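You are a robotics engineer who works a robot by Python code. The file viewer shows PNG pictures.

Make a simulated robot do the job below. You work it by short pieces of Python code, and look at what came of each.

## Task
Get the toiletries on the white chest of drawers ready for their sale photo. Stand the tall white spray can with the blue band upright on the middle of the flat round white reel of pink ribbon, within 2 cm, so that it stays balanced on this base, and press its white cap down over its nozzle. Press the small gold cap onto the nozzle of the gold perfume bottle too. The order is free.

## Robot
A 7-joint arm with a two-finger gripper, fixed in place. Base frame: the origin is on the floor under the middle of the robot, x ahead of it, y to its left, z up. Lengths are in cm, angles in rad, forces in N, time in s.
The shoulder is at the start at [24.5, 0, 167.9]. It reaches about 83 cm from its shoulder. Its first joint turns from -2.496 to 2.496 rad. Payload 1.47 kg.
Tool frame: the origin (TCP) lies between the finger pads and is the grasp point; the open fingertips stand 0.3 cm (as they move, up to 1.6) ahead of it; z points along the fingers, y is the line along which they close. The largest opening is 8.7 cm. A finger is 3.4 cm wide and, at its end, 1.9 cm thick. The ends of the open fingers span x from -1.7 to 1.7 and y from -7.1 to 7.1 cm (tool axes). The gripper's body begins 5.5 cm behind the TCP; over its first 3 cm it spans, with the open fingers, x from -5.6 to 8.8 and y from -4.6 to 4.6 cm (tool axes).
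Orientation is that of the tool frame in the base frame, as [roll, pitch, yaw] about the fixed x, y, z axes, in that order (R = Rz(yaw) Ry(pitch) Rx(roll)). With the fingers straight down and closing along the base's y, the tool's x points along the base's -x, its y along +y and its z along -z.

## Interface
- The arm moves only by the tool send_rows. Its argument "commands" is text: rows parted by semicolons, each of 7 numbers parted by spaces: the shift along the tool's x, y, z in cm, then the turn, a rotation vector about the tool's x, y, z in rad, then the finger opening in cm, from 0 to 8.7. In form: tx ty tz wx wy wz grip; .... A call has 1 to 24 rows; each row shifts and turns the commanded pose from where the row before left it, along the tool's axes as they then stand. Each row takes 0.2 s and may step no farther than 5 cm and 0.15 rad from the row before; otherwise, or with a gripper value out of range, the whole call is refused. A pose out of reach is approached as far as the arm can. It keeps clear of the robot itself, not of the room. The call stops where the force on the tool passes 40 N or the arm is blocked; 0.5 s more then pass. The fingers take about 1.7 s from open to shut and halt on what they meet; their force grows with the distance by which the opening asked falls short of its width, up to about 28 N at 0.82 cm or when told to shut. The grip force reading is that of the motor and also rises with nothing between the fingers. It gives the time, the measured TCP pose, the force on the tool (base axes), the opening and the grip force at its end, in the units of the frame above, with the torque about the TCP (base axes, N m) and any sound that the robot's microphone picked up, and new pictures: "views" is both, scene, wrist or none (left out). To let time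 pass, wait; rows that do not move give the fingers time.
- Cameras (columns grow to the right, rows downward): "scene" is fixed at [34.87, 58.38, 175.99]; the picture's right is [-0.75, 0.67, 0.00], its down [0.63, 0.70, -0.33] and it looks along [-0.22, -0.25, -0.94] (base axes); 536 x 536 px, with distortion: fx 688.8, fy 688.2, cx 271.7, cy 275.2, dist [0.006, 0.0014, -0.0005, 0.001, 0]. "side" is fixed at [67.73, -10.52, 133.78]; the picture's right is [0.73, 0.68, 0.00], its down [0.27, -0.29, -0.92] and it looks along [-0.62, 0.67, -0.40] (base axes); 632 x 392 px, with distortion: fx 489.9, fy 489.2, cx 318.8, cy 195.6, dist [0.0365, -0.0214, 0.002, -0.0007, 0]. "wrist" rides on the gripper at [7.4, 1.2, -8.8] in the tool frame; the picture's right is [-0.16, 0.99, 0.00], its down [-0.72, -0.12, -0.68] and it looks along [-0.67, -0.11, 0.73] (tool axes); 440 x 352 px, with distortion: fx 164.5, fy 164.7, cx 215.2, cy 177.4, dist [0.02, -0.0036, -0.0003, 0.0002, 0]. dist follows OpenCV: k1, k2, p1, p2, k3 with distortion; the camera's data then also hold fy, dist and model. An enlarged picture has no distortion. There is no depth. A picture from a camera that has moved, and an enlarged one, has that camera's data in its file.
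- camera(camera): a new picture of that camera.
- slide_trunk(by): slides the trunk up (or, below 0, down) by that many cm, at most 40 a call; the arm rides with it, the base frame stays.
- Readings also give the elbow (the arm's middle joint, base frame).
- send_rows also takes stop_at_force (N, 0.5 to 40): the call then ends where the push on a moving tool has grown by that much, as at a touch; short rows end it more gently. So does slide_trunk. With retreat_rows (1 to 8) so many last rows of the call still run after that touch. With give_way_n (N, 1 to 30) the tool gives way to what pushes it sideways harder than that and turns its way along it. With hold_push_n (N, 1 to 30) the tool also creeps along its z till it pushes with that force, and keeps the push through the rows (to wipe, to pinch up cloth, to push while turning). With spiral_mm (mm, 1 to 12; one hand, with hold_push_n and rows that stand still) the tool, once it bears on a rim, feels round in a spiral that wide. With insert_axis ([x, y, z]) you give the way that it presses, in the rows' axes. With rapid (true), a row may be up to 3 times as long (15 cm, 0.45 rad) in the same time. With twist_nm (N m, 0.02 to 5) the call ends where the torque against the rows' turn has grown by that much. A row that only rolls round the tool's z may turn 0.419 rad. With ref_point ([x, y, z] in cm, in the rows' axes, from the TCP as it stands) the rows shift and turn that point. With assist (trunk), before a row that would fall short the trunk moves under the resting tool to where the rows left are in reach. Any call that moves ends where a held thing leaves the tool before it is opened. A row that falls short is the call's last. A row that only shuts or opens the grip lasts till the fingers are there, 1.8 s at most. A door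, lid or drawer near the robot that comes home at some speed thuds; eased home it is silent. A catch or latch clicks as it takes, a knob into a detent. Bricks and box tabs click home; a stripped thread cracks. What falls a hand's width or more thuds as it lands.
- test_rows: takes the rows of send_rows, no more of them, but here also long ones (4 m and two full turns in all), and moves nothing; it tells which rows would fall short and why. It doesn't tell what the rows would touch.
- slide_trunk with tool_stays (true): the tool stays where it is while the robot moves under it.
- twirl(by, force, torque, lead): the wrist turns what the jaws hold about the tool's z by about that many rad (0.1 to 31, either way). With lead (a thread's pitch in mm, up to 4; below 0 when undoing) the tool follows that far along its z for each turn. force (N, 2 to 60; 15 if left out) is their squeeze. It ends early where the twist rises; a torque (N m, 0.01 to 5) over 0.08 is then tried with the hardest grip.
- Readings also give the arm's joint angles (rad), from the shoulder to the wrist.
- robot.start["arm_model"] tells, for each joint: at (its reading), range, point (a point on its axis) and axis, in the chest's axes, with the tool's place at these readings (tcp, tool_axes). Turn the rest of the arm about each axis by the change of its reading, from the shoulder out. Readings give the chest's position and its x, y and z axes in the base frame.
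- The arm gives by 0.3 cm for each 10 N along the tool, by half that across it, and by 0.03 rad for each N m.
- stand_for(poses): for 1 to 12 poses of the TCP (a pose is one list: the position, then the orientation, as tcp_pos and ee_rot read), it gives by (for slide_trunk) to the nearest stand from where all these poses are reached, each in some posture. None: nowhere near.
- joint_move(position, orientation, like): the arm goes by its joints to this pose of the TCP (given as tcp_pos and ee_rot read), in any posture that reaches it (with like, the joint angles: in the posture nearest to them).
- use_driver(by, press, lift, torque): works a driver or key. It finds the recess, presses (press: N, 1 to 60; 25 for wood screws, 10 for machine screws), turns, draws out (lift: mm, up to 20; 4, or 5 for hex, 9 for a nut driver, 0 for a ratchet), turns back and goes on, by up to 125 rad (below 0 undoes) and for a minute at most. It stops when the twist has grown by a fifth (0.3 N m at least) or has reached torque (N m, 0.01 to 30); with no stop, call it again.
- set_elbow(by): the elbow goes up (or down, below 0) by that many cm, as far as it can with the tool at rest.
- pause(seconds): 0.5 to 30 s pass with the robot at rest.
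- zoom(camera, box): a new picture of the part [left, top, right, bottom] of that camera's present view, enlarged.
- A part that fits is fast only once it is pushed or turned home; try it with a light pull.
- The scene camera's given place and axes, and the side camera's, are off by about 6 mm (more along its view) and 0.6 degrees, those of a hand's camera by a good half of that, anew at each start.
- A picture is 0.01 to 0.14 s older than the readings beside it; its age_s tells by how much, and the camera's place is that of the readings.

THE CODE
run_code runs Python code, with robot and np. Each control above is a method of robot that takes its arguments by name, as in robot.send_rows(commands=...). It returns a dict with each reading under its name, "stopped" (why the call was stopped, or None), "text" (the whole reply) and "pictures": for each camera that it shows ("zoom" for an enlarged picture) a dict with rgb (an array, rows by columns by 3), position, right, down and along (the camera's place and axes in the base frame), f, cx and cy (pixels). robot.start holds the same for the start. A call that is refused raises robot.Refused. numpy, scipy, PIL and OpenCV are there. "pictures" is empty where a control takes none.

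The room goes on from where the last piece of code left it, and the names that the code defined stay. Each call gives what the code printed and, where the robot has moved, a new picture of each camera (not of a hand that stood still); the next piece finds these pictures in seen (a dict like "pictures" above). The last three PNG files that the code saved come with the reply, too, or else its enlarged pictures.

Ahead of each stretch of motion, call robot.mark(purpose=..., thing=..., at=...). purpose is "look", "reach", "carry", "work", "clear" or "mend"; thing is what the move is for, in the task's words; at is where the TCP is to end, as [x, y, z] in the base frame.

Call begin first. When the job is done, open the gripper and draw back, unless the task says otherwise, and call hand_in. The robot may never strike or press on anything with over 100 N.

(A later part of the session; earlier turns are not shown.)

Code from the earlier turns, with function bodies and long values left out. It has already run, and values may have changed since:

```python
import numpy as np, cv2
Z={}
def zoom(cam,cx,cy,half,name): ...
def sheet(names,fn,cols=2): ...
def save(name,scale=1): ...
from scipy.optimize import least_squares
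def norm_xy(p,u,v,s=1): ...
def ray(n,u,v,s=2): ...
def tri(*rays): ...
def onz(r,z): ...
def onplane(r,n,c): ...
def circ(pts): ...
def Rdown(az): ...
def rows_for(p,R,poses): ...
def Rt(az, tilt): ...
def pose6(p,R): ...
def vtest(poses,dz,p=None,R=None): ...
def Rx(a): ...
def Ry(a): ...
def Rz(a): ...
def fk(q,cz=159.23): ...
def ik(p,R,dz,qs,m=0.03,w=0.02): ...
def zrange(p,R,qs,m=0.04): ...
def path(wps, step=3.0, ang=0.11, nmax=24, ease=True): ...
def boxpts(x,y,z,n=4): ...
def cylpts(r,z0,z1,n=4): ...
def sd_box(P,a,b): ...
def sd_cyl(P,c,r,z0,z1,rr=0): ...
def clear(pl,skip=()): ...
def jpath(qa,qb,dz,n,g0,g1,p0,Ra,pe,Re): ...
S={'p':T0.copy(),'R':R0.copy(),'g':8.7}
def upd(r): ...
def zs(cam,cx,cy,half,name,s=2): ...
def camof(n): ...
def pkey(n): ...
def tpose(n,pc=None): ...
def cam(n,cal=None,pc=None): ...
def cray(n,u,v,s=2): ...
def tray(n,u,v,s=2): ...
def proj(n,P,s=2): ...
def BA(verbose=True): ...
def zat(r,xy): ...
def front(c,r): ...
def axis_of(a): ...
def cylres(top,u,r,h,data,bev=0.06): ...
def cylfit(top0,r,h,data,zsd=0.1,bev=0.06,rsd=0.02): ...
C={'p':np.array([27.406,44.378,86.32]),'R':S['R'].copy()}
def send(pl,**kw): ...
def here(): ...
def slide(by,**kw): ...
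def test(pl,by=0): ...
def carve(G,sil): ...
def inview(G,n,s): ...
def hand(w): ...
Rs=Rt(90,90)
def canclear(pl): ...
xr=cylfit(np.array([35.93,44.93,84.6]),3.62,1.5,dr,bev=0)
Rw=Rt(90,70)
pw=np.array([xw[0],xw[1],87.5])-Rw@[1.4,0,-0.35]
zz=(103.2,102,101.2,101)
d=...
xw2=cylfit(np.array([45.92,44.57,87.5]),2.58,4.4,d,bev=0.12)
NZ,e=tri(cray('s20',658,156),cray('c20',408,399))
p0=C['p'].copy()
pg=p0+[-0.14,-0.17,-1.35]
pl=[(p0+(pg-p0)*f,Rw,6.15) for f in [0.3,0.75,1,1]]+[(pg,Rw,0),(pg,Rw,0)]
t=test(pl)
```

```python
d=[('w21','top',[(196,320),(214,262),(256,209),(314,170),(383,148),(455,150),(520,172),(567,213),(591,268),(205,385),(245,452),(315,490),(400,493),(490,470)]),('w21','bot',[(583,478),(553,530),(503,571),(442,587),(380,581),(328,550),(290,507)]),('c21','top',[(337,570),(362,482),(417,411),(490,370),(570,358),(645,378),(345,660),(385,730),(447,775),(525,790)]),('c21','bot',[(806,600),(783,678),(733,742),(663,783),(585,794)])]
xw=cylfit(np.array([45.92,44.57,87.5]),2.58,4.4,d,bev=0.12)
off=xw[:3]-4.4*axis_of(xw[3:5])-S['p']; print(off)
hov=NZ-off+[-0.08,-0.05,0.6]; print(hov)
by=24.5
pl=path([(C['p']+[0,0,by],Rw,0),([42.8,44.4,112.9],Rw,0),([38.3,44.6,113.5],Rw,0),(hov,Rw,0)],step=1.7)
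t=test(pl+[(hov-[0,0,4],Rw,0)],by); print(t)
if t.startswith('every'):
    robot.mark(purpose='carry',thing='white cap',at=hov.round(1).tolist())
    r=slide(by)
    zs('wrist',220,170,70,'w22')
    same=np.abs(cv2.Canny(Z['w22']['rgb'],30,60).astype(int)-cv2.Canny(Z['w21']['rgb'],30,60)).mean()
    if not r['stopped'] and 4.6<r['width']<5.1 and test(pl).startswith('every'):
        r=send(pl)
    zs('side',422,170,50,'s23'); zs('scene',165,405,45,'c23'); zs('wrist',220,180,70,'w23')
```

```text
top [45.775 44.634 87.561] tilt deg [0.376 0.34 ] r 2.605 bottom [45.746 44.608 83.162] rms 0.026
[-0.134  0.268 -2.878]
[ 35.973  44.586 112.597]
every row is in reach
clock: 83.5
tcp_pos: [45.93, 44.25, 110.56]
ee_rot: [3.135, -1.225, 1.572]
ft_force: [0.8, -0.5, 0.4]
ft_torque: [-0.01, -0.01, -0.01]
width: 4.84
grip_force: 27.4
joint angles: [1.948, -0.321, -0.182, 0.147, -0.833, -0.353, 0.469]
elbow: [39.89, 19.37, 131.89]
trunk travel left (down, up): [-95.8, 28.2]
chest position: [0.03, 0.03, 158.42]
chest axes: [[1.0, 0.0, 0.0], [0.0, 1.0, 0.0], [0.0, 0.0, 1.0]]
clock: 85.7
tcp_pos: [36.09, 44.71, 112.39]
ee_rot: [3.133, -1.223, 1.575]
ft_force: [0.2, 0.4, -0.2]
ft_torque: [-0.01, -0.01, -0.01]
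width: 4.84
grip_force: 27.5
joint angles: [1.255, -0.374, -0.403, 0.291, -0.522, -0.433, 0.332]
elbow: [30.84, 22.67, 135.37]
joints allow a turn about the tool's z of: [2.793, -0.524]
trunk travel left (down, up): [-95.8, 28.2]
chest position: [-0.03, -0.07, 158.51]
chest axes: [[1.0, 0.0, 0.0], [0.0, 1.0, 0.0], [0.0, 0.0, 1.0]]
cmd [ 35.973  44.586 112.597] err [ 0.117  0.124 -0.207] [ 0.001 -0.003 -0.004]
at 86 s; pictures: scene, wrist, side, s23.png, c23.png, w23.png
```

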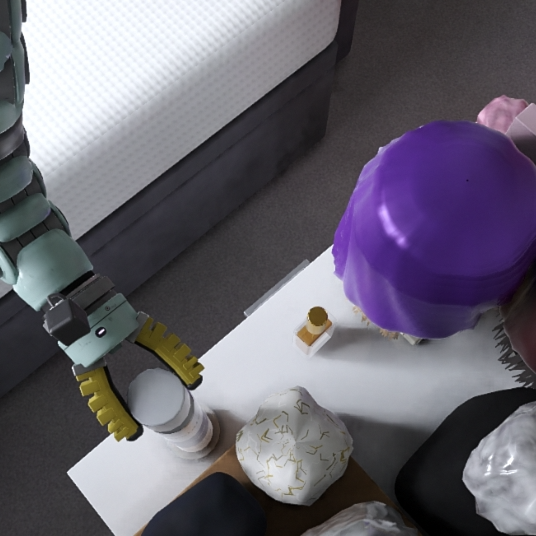

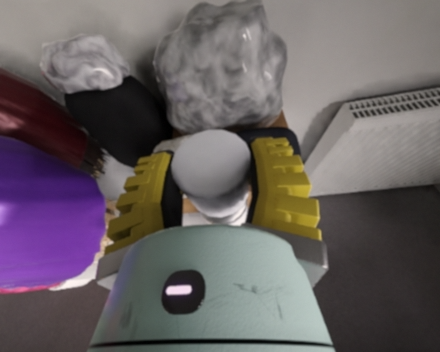

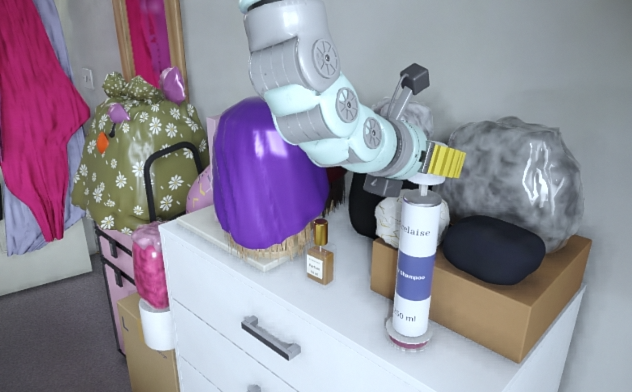

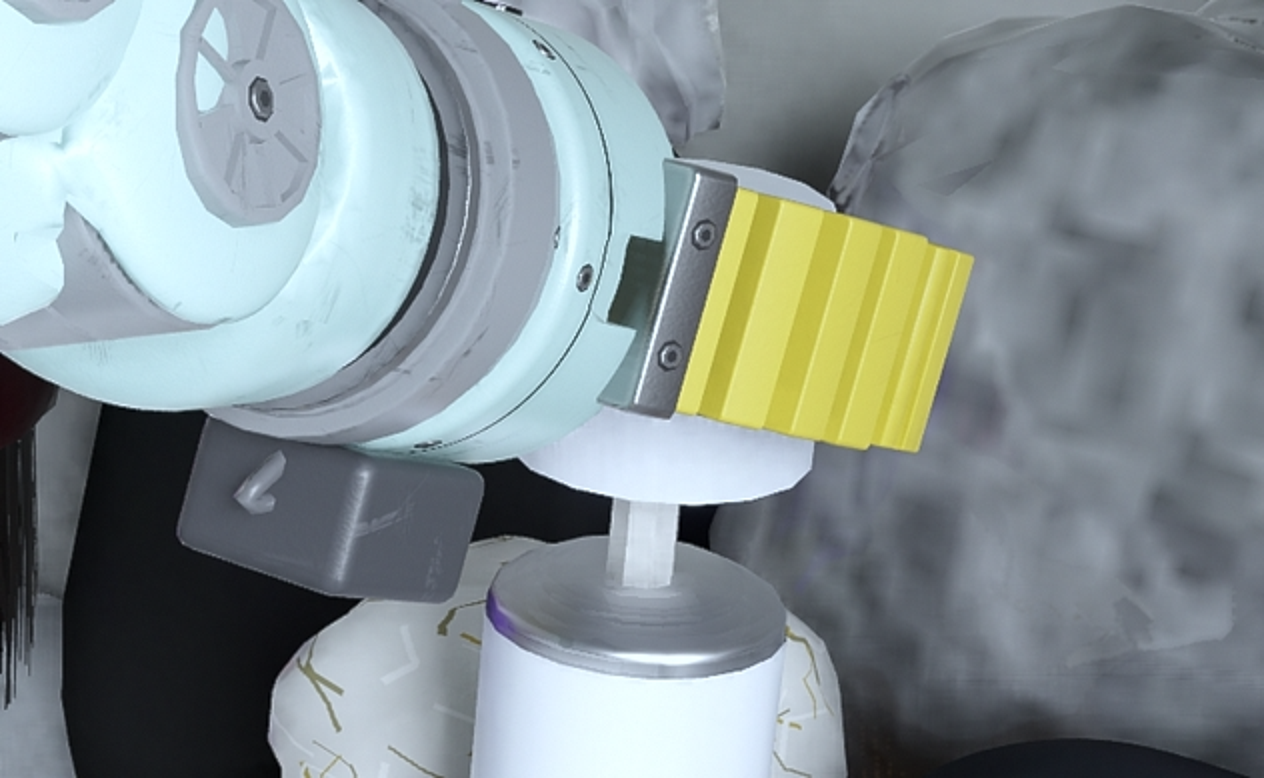

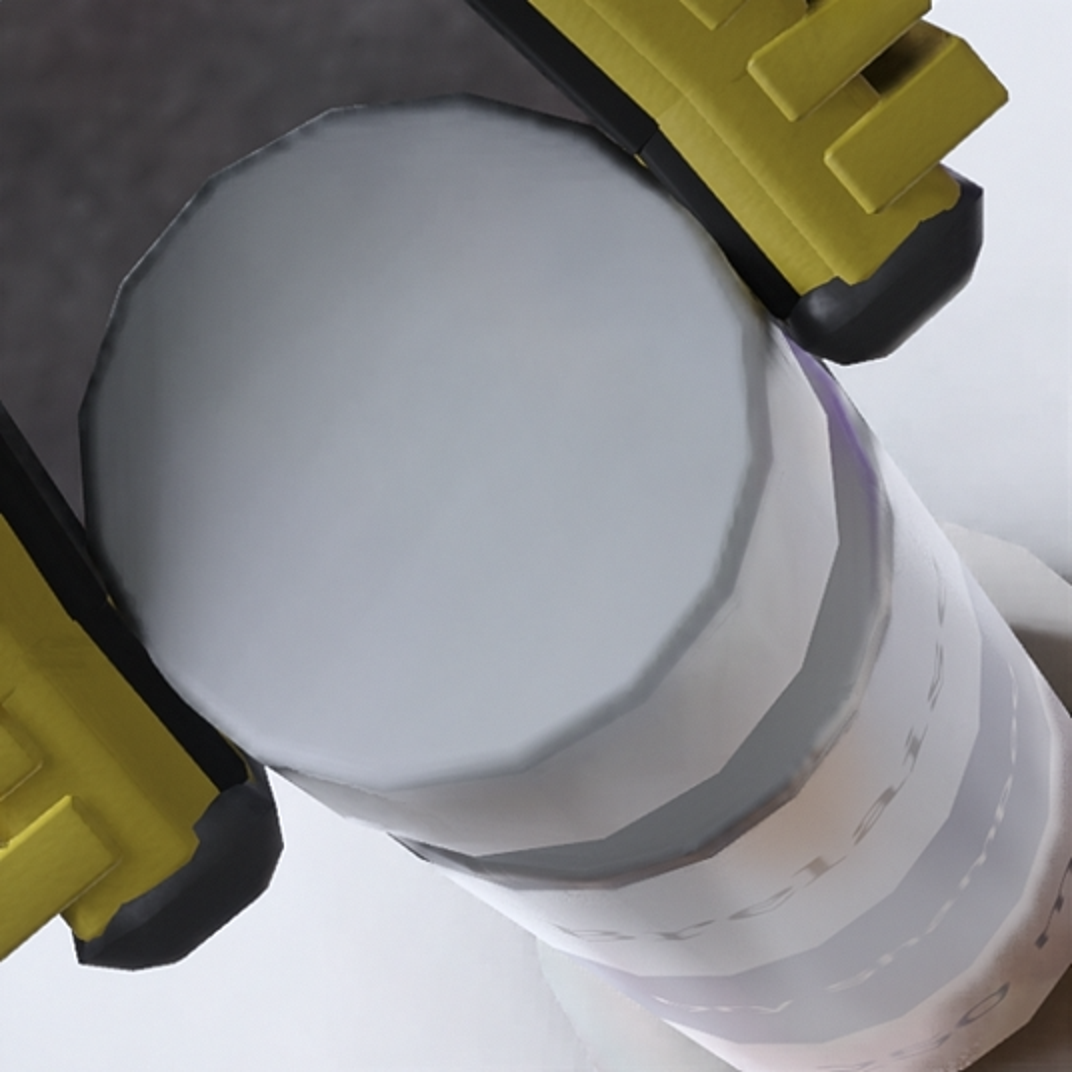

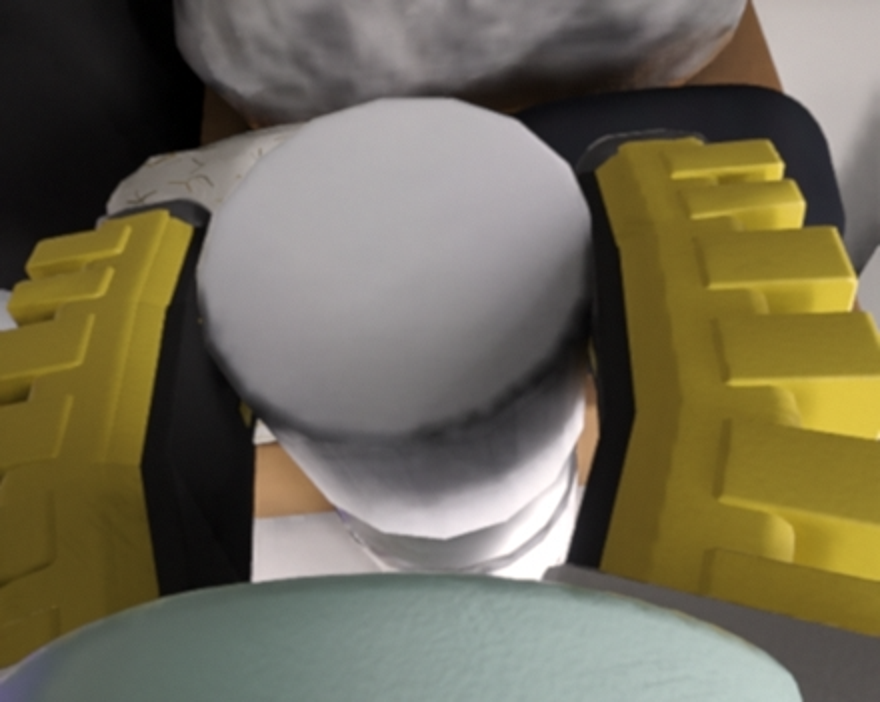

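```python
d=[('c23','top',[(79,417),(120,285),(208,179),(330,110),(467,94),(598,127),(93,550),(772,458),(734,592),(650,700),(527,769),(390,791),(260,757)]),('c23','bot',[(828,420),(838,545),(803,670),(720,774),(604,838),(473,857),(350,821)]),('s23','bot',[(531,469),(568,486),(630,501),(697,505),(756,499),(796,486),(812,467)]),('s23','side',[(813,447)]),('s23','top',[(706,159),(760,168),(805,184)])]
xw=cylfit(np.array([35.92,44.9,113.9]),2.6,4.4,d,bev=0.12,zsd=0.3)
d=[('c20','top',[(145,420),(178,315),(245,224),(338,161),(445,133),(615,166),(692,225),(775,405),(772,495),(738,597),(675,680),(590,740),(490,768),(385,766),(195,635),(150,525)]),('s20','top',[(415,378),(431,403),(470,429),(528,453),(597,468),(670,473),(741,471),(799,458),(838,438),(856,412)])]
xc=cylfit(np.array([35.92,44.9,106.2]),2.62,21.6,d,bev=0,zsd=0.3)
print(NZ)
```

```text
top [ 36.025  44.836 113.904] tilt deg [ 0.6   -2.561] r 2.605 bottom [ 35.979  45.032 109.509] rms 0.063
top [ 35.885  44.889 106.229] tilt deg [ 1.345 -0.053] r 2.636 bottom [35.378 44.909 84.635] rms 0.02
[ 35.919  44.903 109.119]
at 86 s; pictures: none, as the robot has not moved
```

```python
def ringfit(c0,r,data,rsd=0.03):
    f=lambda x:np.r_[cylres(x[:3],np.array([0,0,1.]),x[3],0,[(n,'top',p) for n,p in data],0)/0.02,(x[3]-r)/rsd]
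    s=least_squares(f,np.r_[c0,r]); print(s.x,(s.fun*0.02).round(2)); return s.x
b=ringfit([35.9,44.9,109.5],2.6,[('c23',[(828,420),(838,545),(803,670),(720,774),(604,838),(473,857),(350,821)]),('s23',[(531,469),(568,486),(630,501),(697,505),(756,499),(796,486),(812,467)])])
t_=ringfit([35.9,44.9,113.8],2.6,[('c23',[(79,417),(120,285),(208,179),(330,110),(467,94),(598,127),(93,550),(772,458),(734,592),(650,700),(527,769),(390,791),(260,757)]),('s23',[(706,159),(760,168),(805,184)])])
c_=ringfit([35.9,44.9,106.2],2.6,[('c20',[(145,420),(178,315),(245,224),(338,161),(445,133),(615,166),(692,225),(775,405),(772,495),(738,597),(675,680),(590,740),(490,768),(385,766),(195,635),(150,525)]),('s20',[(415,378),(431,403),(470,429),(528,453),(597,468),(670,473),(741,471),(799,458),(838,438),(856,412)])])
print('on table:')
b0=ringfit([45.9,44.6,83.1],2.6,[('c_reel',[(456,765),(450,710),(435,830),(395,888),(422,652),(335,922)]),('s_reel',[(703,570),(712,610),(745,655),(800,692),(870,713),(935,716),(1000,692),(1028,645)])])
t0=ringfit([45.9,44.6,87.4],2.6,[('c19',[(338,740),(354,682),(390,636),(437,610),(489,603),(540,615),(342,797),(369,843),(410,872),(460,882)]),('s_reel',[(732,350),(750,315),(792,289),(855,280),(925,289),(990,317),(1035,355),(1060,388)])])
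```

```text
[ 36.022  44.94  109.415   2.58 ] [ 0.04  0.01  0.01 -0.01 -0.05 -0.04 -0.04 -0.04 -0.02  0.01  0.    0.01  0.05  0.05 -0.01]
[ 35.955  44.913 113.91    2.583] [ 0.01  0.02  0.01  0.   -0.02  0.   -0.03 -0.01  0.01  0.01 -0.01  0.   -0.   -0.01  0.02 -0.02 -0.01]
[ 35.902  44.893 106.201   2.633] [-0.    0.02  0.03  0.03  0.03  0.03  0.02  0.01  0.01  0.01  0.01 -0.   -0.03 -0.03 -0.05 -0.04 -0.07 -0.05 -0.05  0.    0.01 -0.01  0.04  0.04  0.03  0.03
  0.02]
on table:
[45.964 44.593 83.076  2.587] [ 0.03  0.02 -0.04 -0.    0.04 -0.03 -0.03 -0.03 -0.    0.01 -0.01  0.01  0.02  0.01 -0.01]
[45.933 44.596 87.469  2.589] [-0.03 -0.01  0.01 -0.    0.    0.05  0.02  0.01 -0.   -0.02 -0.02 -0.03 -0.02 -0.01  0.03  0.02 -0.03  0.01 -0.01]
at 86 s; pictures: none, as the robot has not moved
```

```python
p0=C['p']+[-0.08,-0.05,0]
dzs=np.cumsum([0.25]*9+[0.1]*15)
pl=[(p0-[0,0,d],Rw,0) for d in dzs]
t=test(pl); print(t)
if t.startswith('every'):
    robot.mark(purpose='work',thing='white cap',at=[35.9,44.5,109.2])
    r=send(pl,stop_at_force=16)
    zs('side',422,185,50,'s24'); zs('scene',172,412,55,'c24'); zs('wrist',220,180,70,'w24')
```

```text
every row is in reach
clock: 90.2
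tcp_pos: [36.02, 44.79, 110.15]
ee_rot: [3.13, -1.227, 1.579]
ft_force: [-0.5, -0.7, 4.3]
ft_torque: [-0.16, -0.03, -0.02]
width: 4.89
grip_force: 28.1
joint angles: [1.223, -0.316, -0.347, 0.232, -0.368, -0.405, 0.429]
elbow: [29.75, 21.54, 132.29]
joints allow a turn about the tool's z of: [3.142, -3.84]
trunk travel left (down, up): [-95.9, 28.1]
chest position: [0.01, -0.07, 158.35]
chest axes: [[1.0, 0.0, 0.0003], [0.0, 1.0, 0.0002], [-0.0003, -0.0002, 1.0]]
heard: snap
stopped in row 20: the force on the tool changed by as much as was asked; the commanded pose now lies on the row's line, as far along as the tool got
cmd [ 36.02  44.79 110.15] err [0. 0. 0.] [0. 0. 0.]
at 90 s; pictures: scene, wrist, side, s24.png, c24.png, w24.png
```

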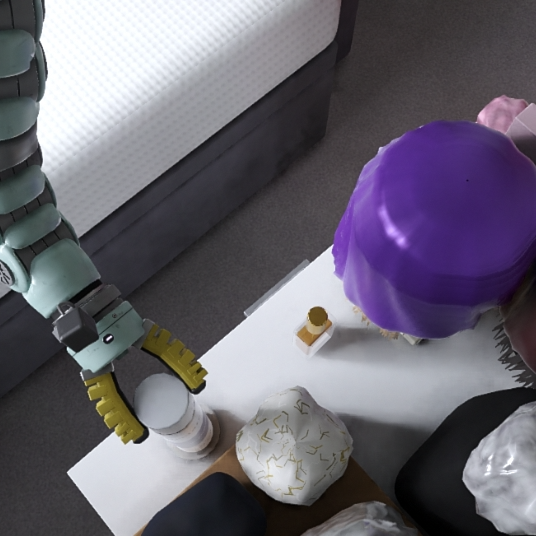

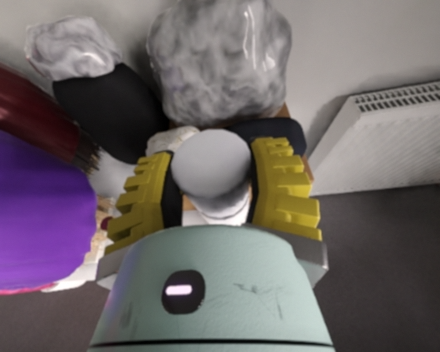

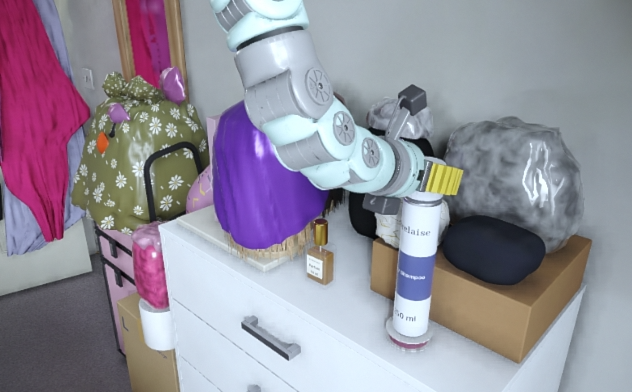

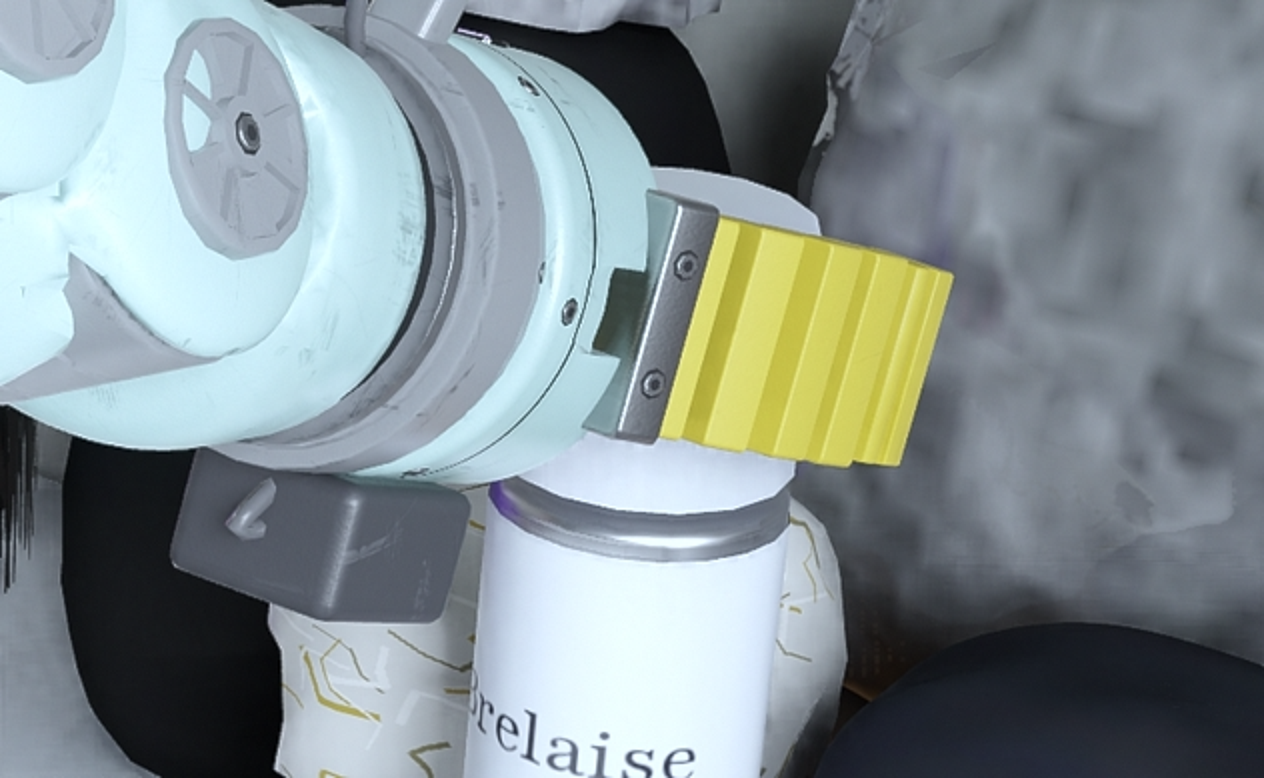

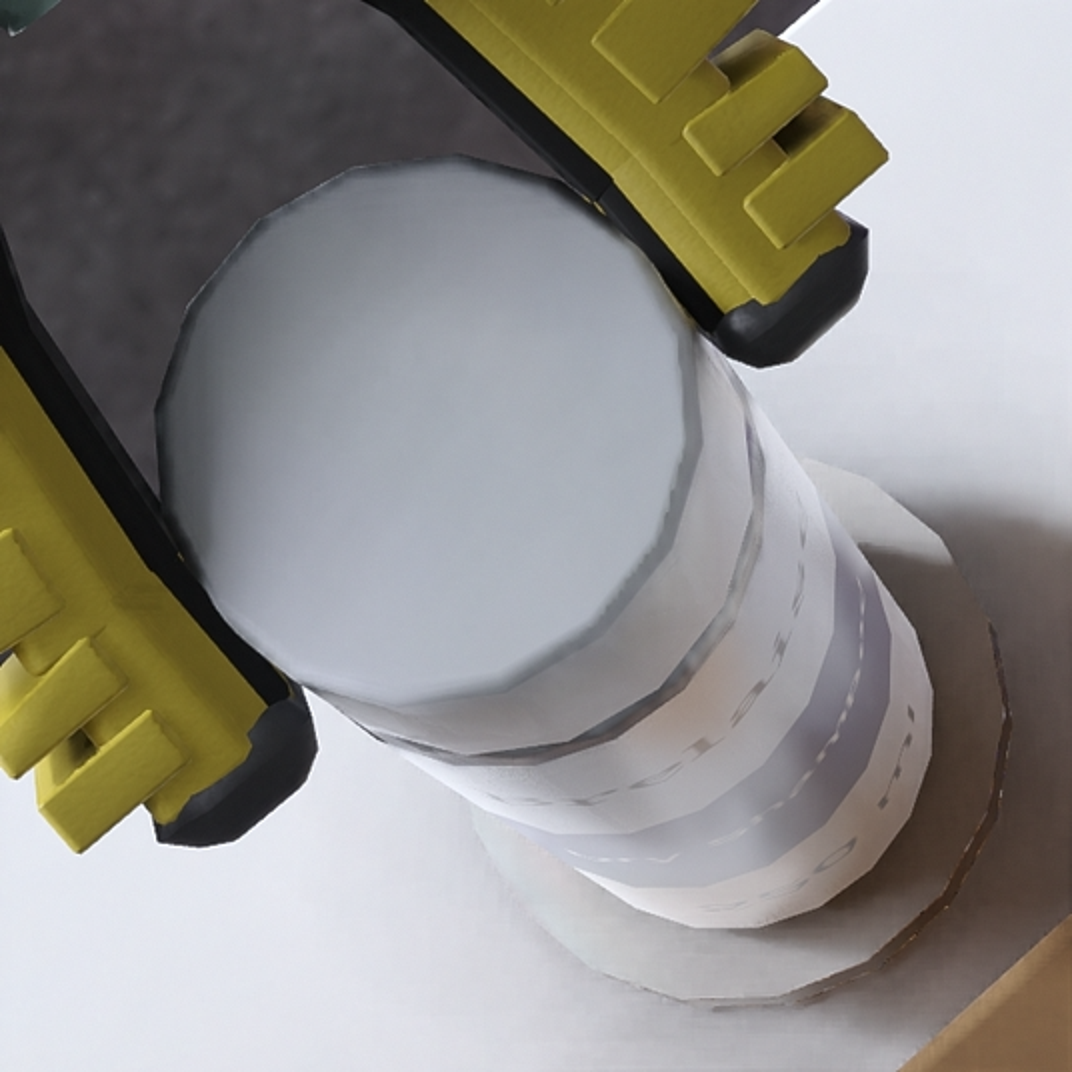

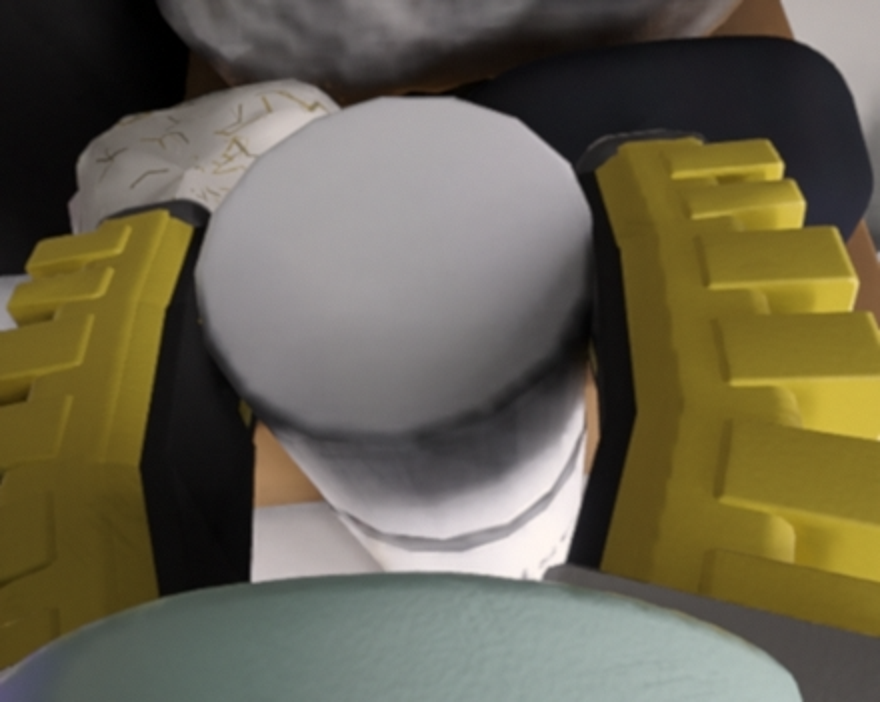

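```python
C['p']=np.array([p0[0],p0[1],S['p'][2]]); C['R']=Rw
p1=C['p'].copy()
r=send([(p1+[0,0,d],Rw,0) for d in [0.2,0.45,0.45,0.45,0.45]])
zs('side',422,185,50,'s25'); zs('side',412,320,40,'s25b')
```

```text
clock: 91.3
tcp_pos: [35.86, 44.58, 110.4]
ee_rot: [-3.135, -1.221, 1.56]
ft_force: [0.0, -0.3, -2.3]
mean force: [0.15, -0.31, -2.55]
ft_torque: [0.03, 0.0, 0.0]
width: 4.83
grip_force: 28.1
joint angles: [1.21, -0.325, -0.365, 0.244, -0.396, -0.412, 0.429]
elbow: [30.07, 21.8, 132.45]
joints allow a turn about the tool's z of: [3.142, -0.698]
trunk travel left (down, up): [-95.9, 28.1]
chest position: [-0.01, -0.09, 158.37]
chest axes: [[1.0, 0.0, -0.0002], [0.0, 1.0, -0.0002], [0.0002, 0.0002, 1.0]]
cmd [ 35.893  44.536 110.6  ] err [-0.033  0.044 -0.2  ] [-0.001  0.002 -0.005]
at 91 s; pictures: scene, wrist, side, s25.png, s25b.png
```

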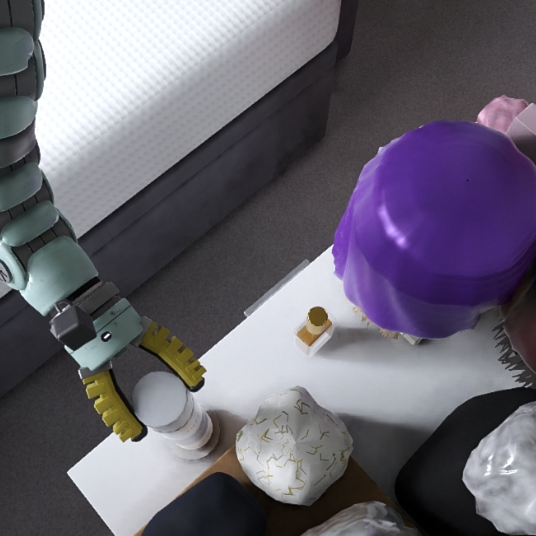

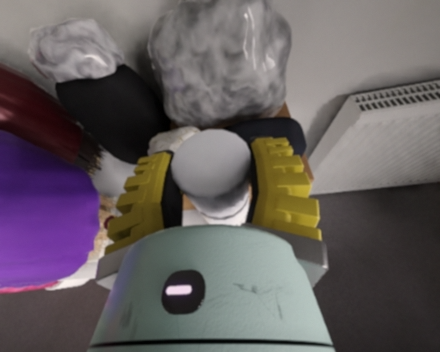

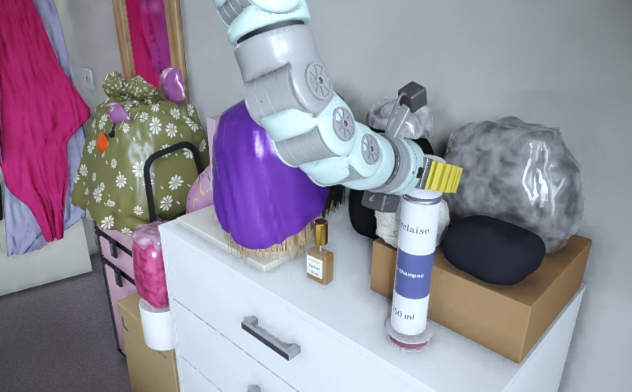

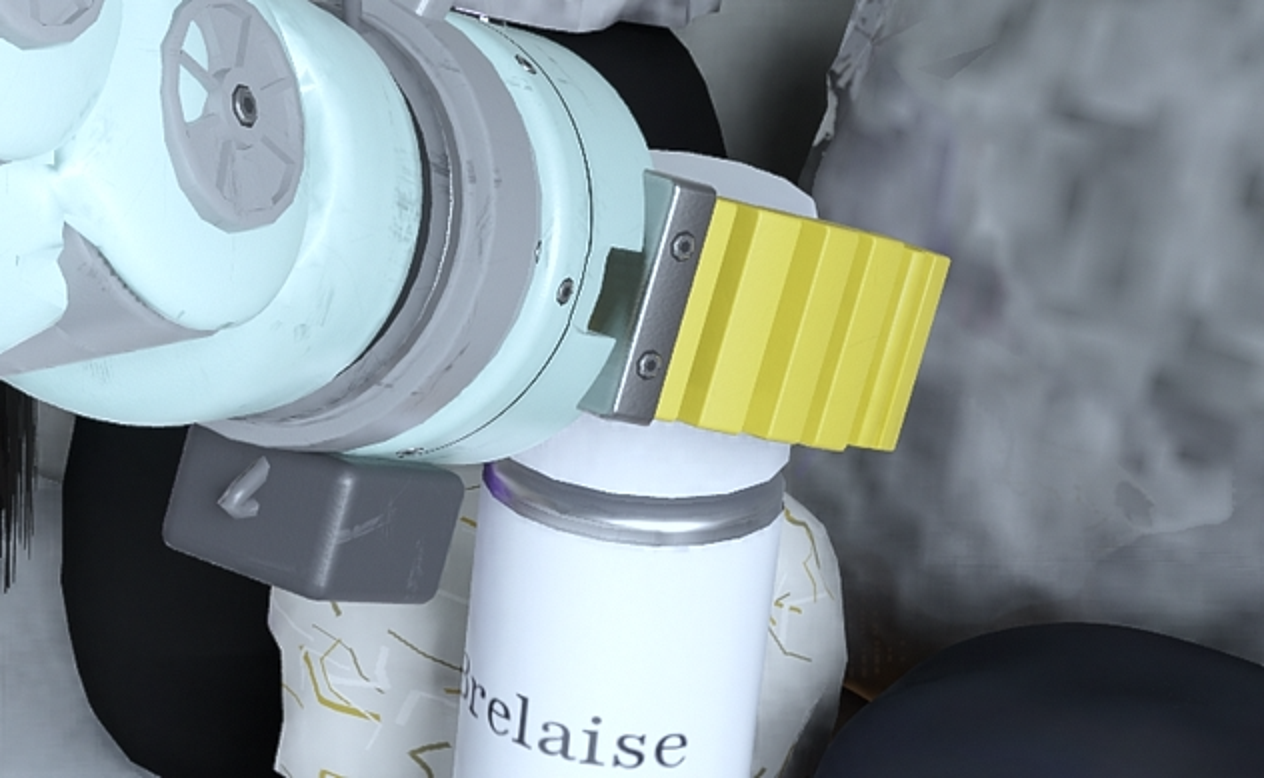

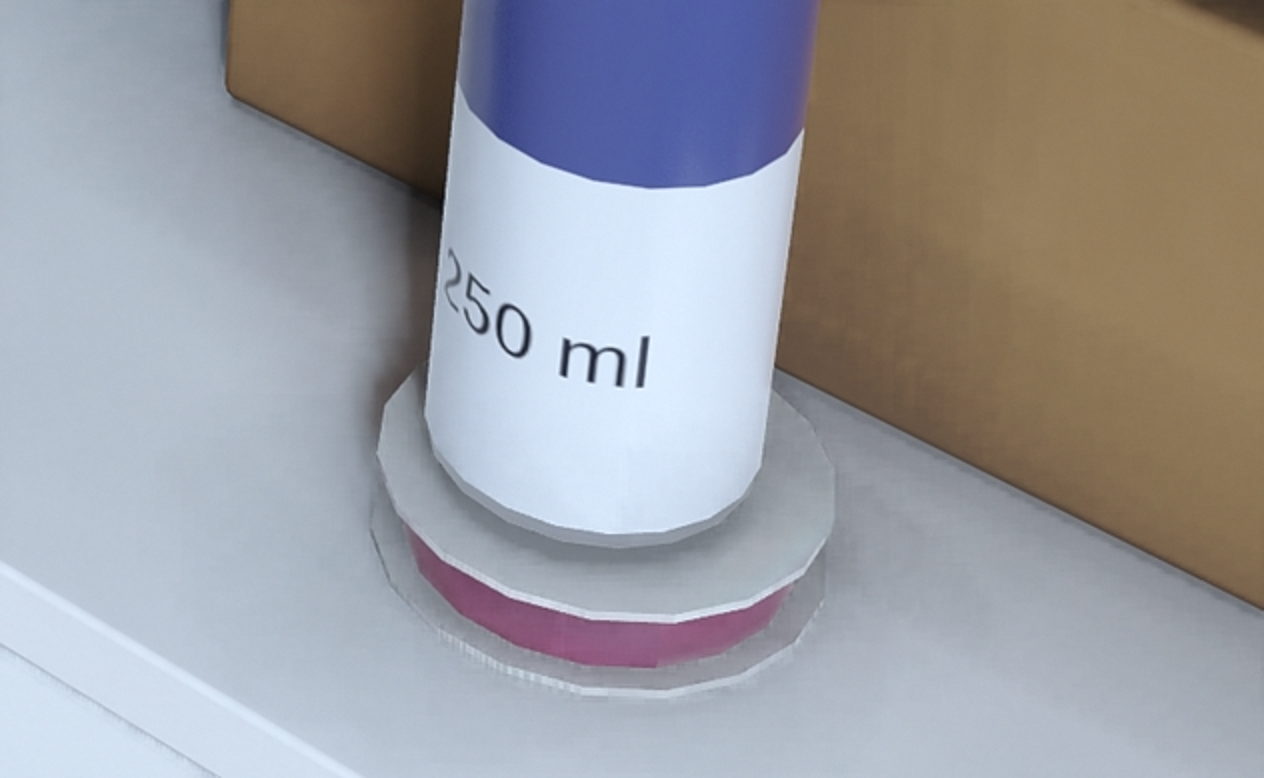

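```python
p2=C['p'].copy(); pd=p2+[0.06,0.06,-0.44]
rel=[((p2+pd)/2,Rw,0),(pd,Rw,0),(pd,Rw,0),(pd,Rw,0),(pd,Rw,7.0)]
for end in ([35.9,35.5,112],[35.9,35.5,110],[35.9,36,108.5]):
    pl=path([(pd,Rw,7.0),(end,Rw,8.7)],step=1.8); t=test(rel+pl); print(end,t)
    if t.startswith('every'): break
if t.startswith('every'):
    robot.mark(purpose='clear',thing='white cap',at=end)
    r=send(rel)
    if r['width']>6.5 and not r['stopped']: r=send(pl)
    zs('side',390,255,110,'s26'); zs('scene',245,385,110,'c26'); zs('wrist',220,170,110,'w26')
```

```text
[35.9, 35.5, 112] every row is in reach
clock: 93.0
tcp_pos: [36.09, 44.87, 110.0]
ee_rot: [3.142, -1.231, 1.568]
ft_force: [-0.1, -0.4, -0.3]
mean force: [-0.12, -0.44, 1.62]
ft_torque: [-0.01, -0.03, 0.0]
width: 7.15
grip_force: 2.9
joint angles: [1.227, -0.312, -0.346, 0.23, -0.367, -0.405, 0.436]
elbow: [30.02, 21.96, 132.05]
joints allow a turn about the tool's z of: [3.142, -3.84]
trunk travel left (down, up): [-95.9, 28.1]
chest position: [-0.0, -0.08, 158.37]
chest axes: [[1.0, 0.0, 0.0], [0.0, 1.0, 0.0], [0.0, 0.0, 1.0]]
cmd [ 35.953  44.596 110.16 ] err [ 0.137  0.274 -0.16 ] [ 0.009  0.    -0.002]
clock: 95.0
tcp_pos: [35.97, 35.71, 111.95]
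ee_rot: [-3.142, -1.224, 1.567]
ft_force: [-0.9, 0.2, -0.2]
ft_torque: [0.0, -0.02, 0.0]
width: 8.63
grip_force: 0.1
joint angles: [1.007, -0.337, -0.548, 0.379, -0.56, -0.553, 0.323]
elbow: [30.81, 18.7, 134.23]
joints allow a turn about the tool's z of: [3.142, 0.0]
trunk travel left (down, up): [-95.9, 28.1]
chest position: [-0.0, -0.08, 158.37]
chest axes: [[1.0, 0.0, 0.0], [0.0, 1.0, 0.0], [0.0, 0.0, 1.0]]
cmd [ 35.9  35.5 112. ] err [ 0.07  0.21 -0.05] [ 0.002 -0.    -0.004]
at 95 s; pictures: scene, wrist, side, s26.png, c26.png, w26.png
```

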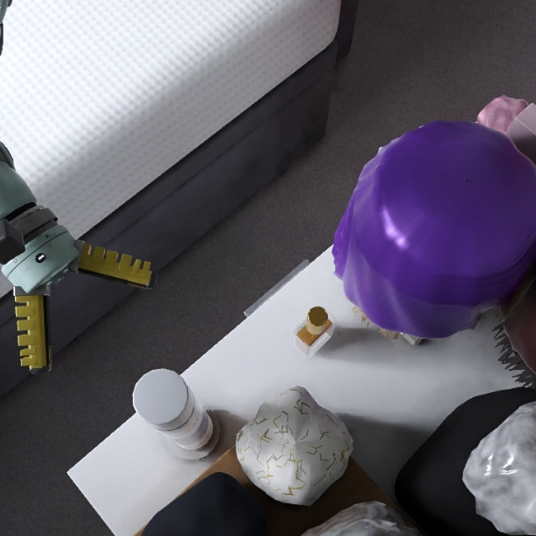

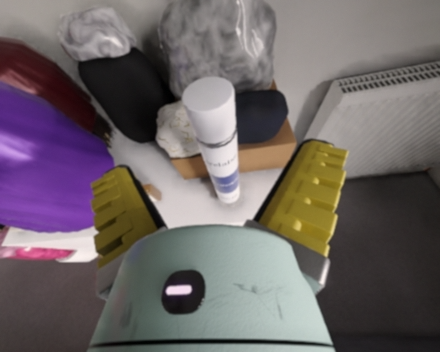

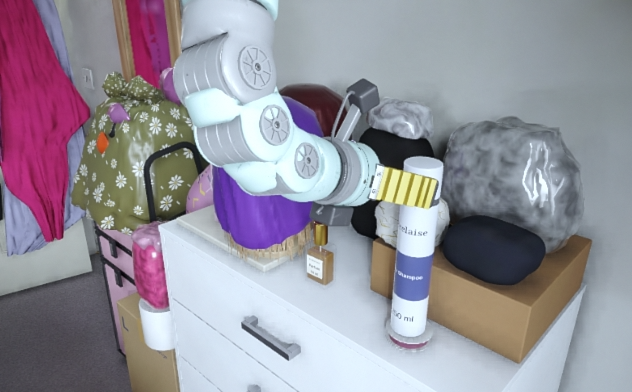

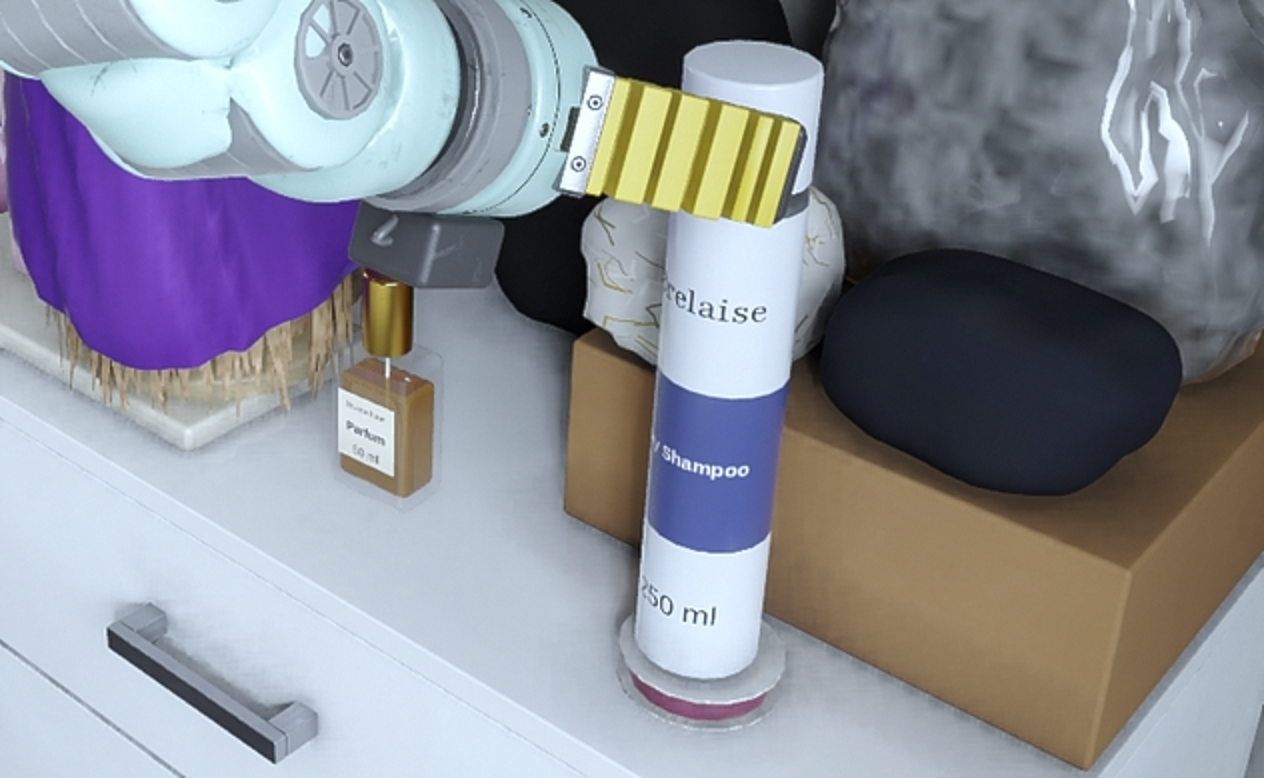

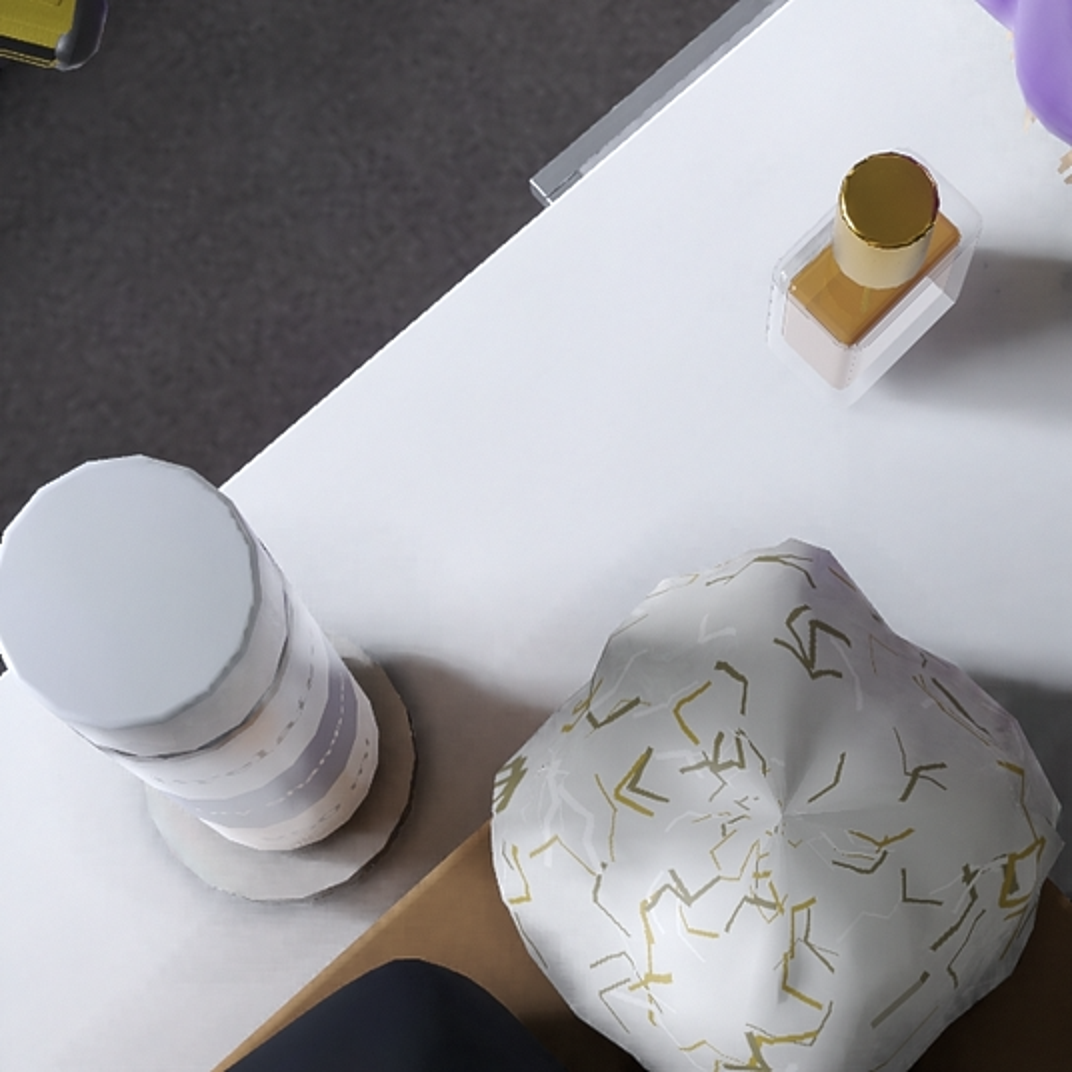

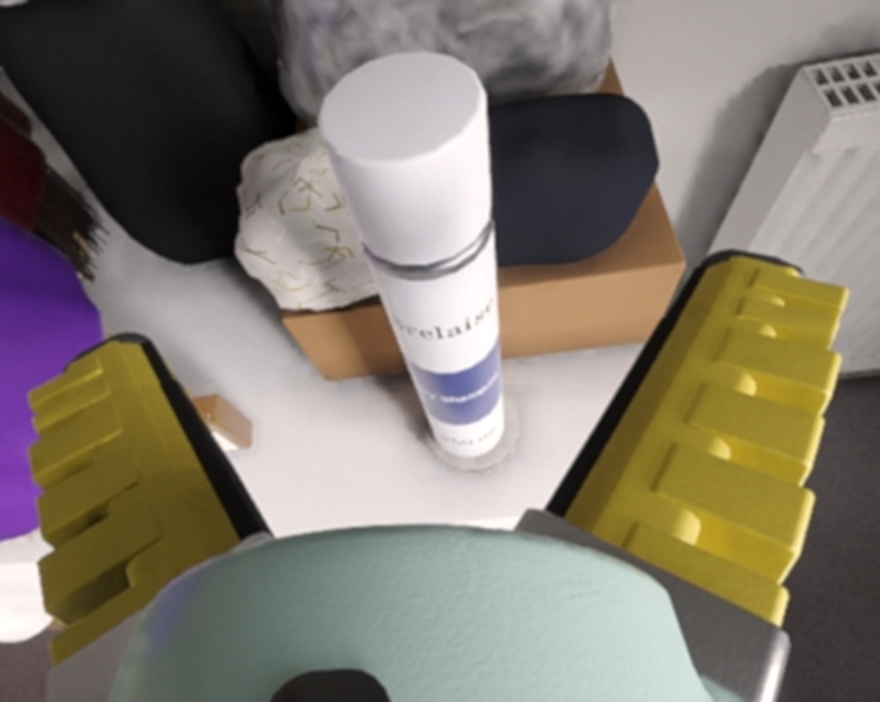

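```python
top,e=tri(cray('s26',753,62),cray('c26',127,592),cray('w26',402,108)); print(top,e,'off the reel middle',np.linalg.norm(top[:2]-xr[:2]))
print('reel now',circ([onz(cray('c26',*p),84.6) for p in [(147,795),(165,843),(208,884),(255,899),(305,898),(352,877),(405,808),(413,735),(385,675)]]))
```

```text
[ 35.704  44.665 111.502] [0.08, 0.06, 0.1] off the reel middle 0.3286628802550763
reel now (array([35.946, 44.942]), np.float64(7.1223636071379595))
at 95 s; pictures: none, as the robot has not moved
```

Request:
hand_in()

```text
Handed in.
```

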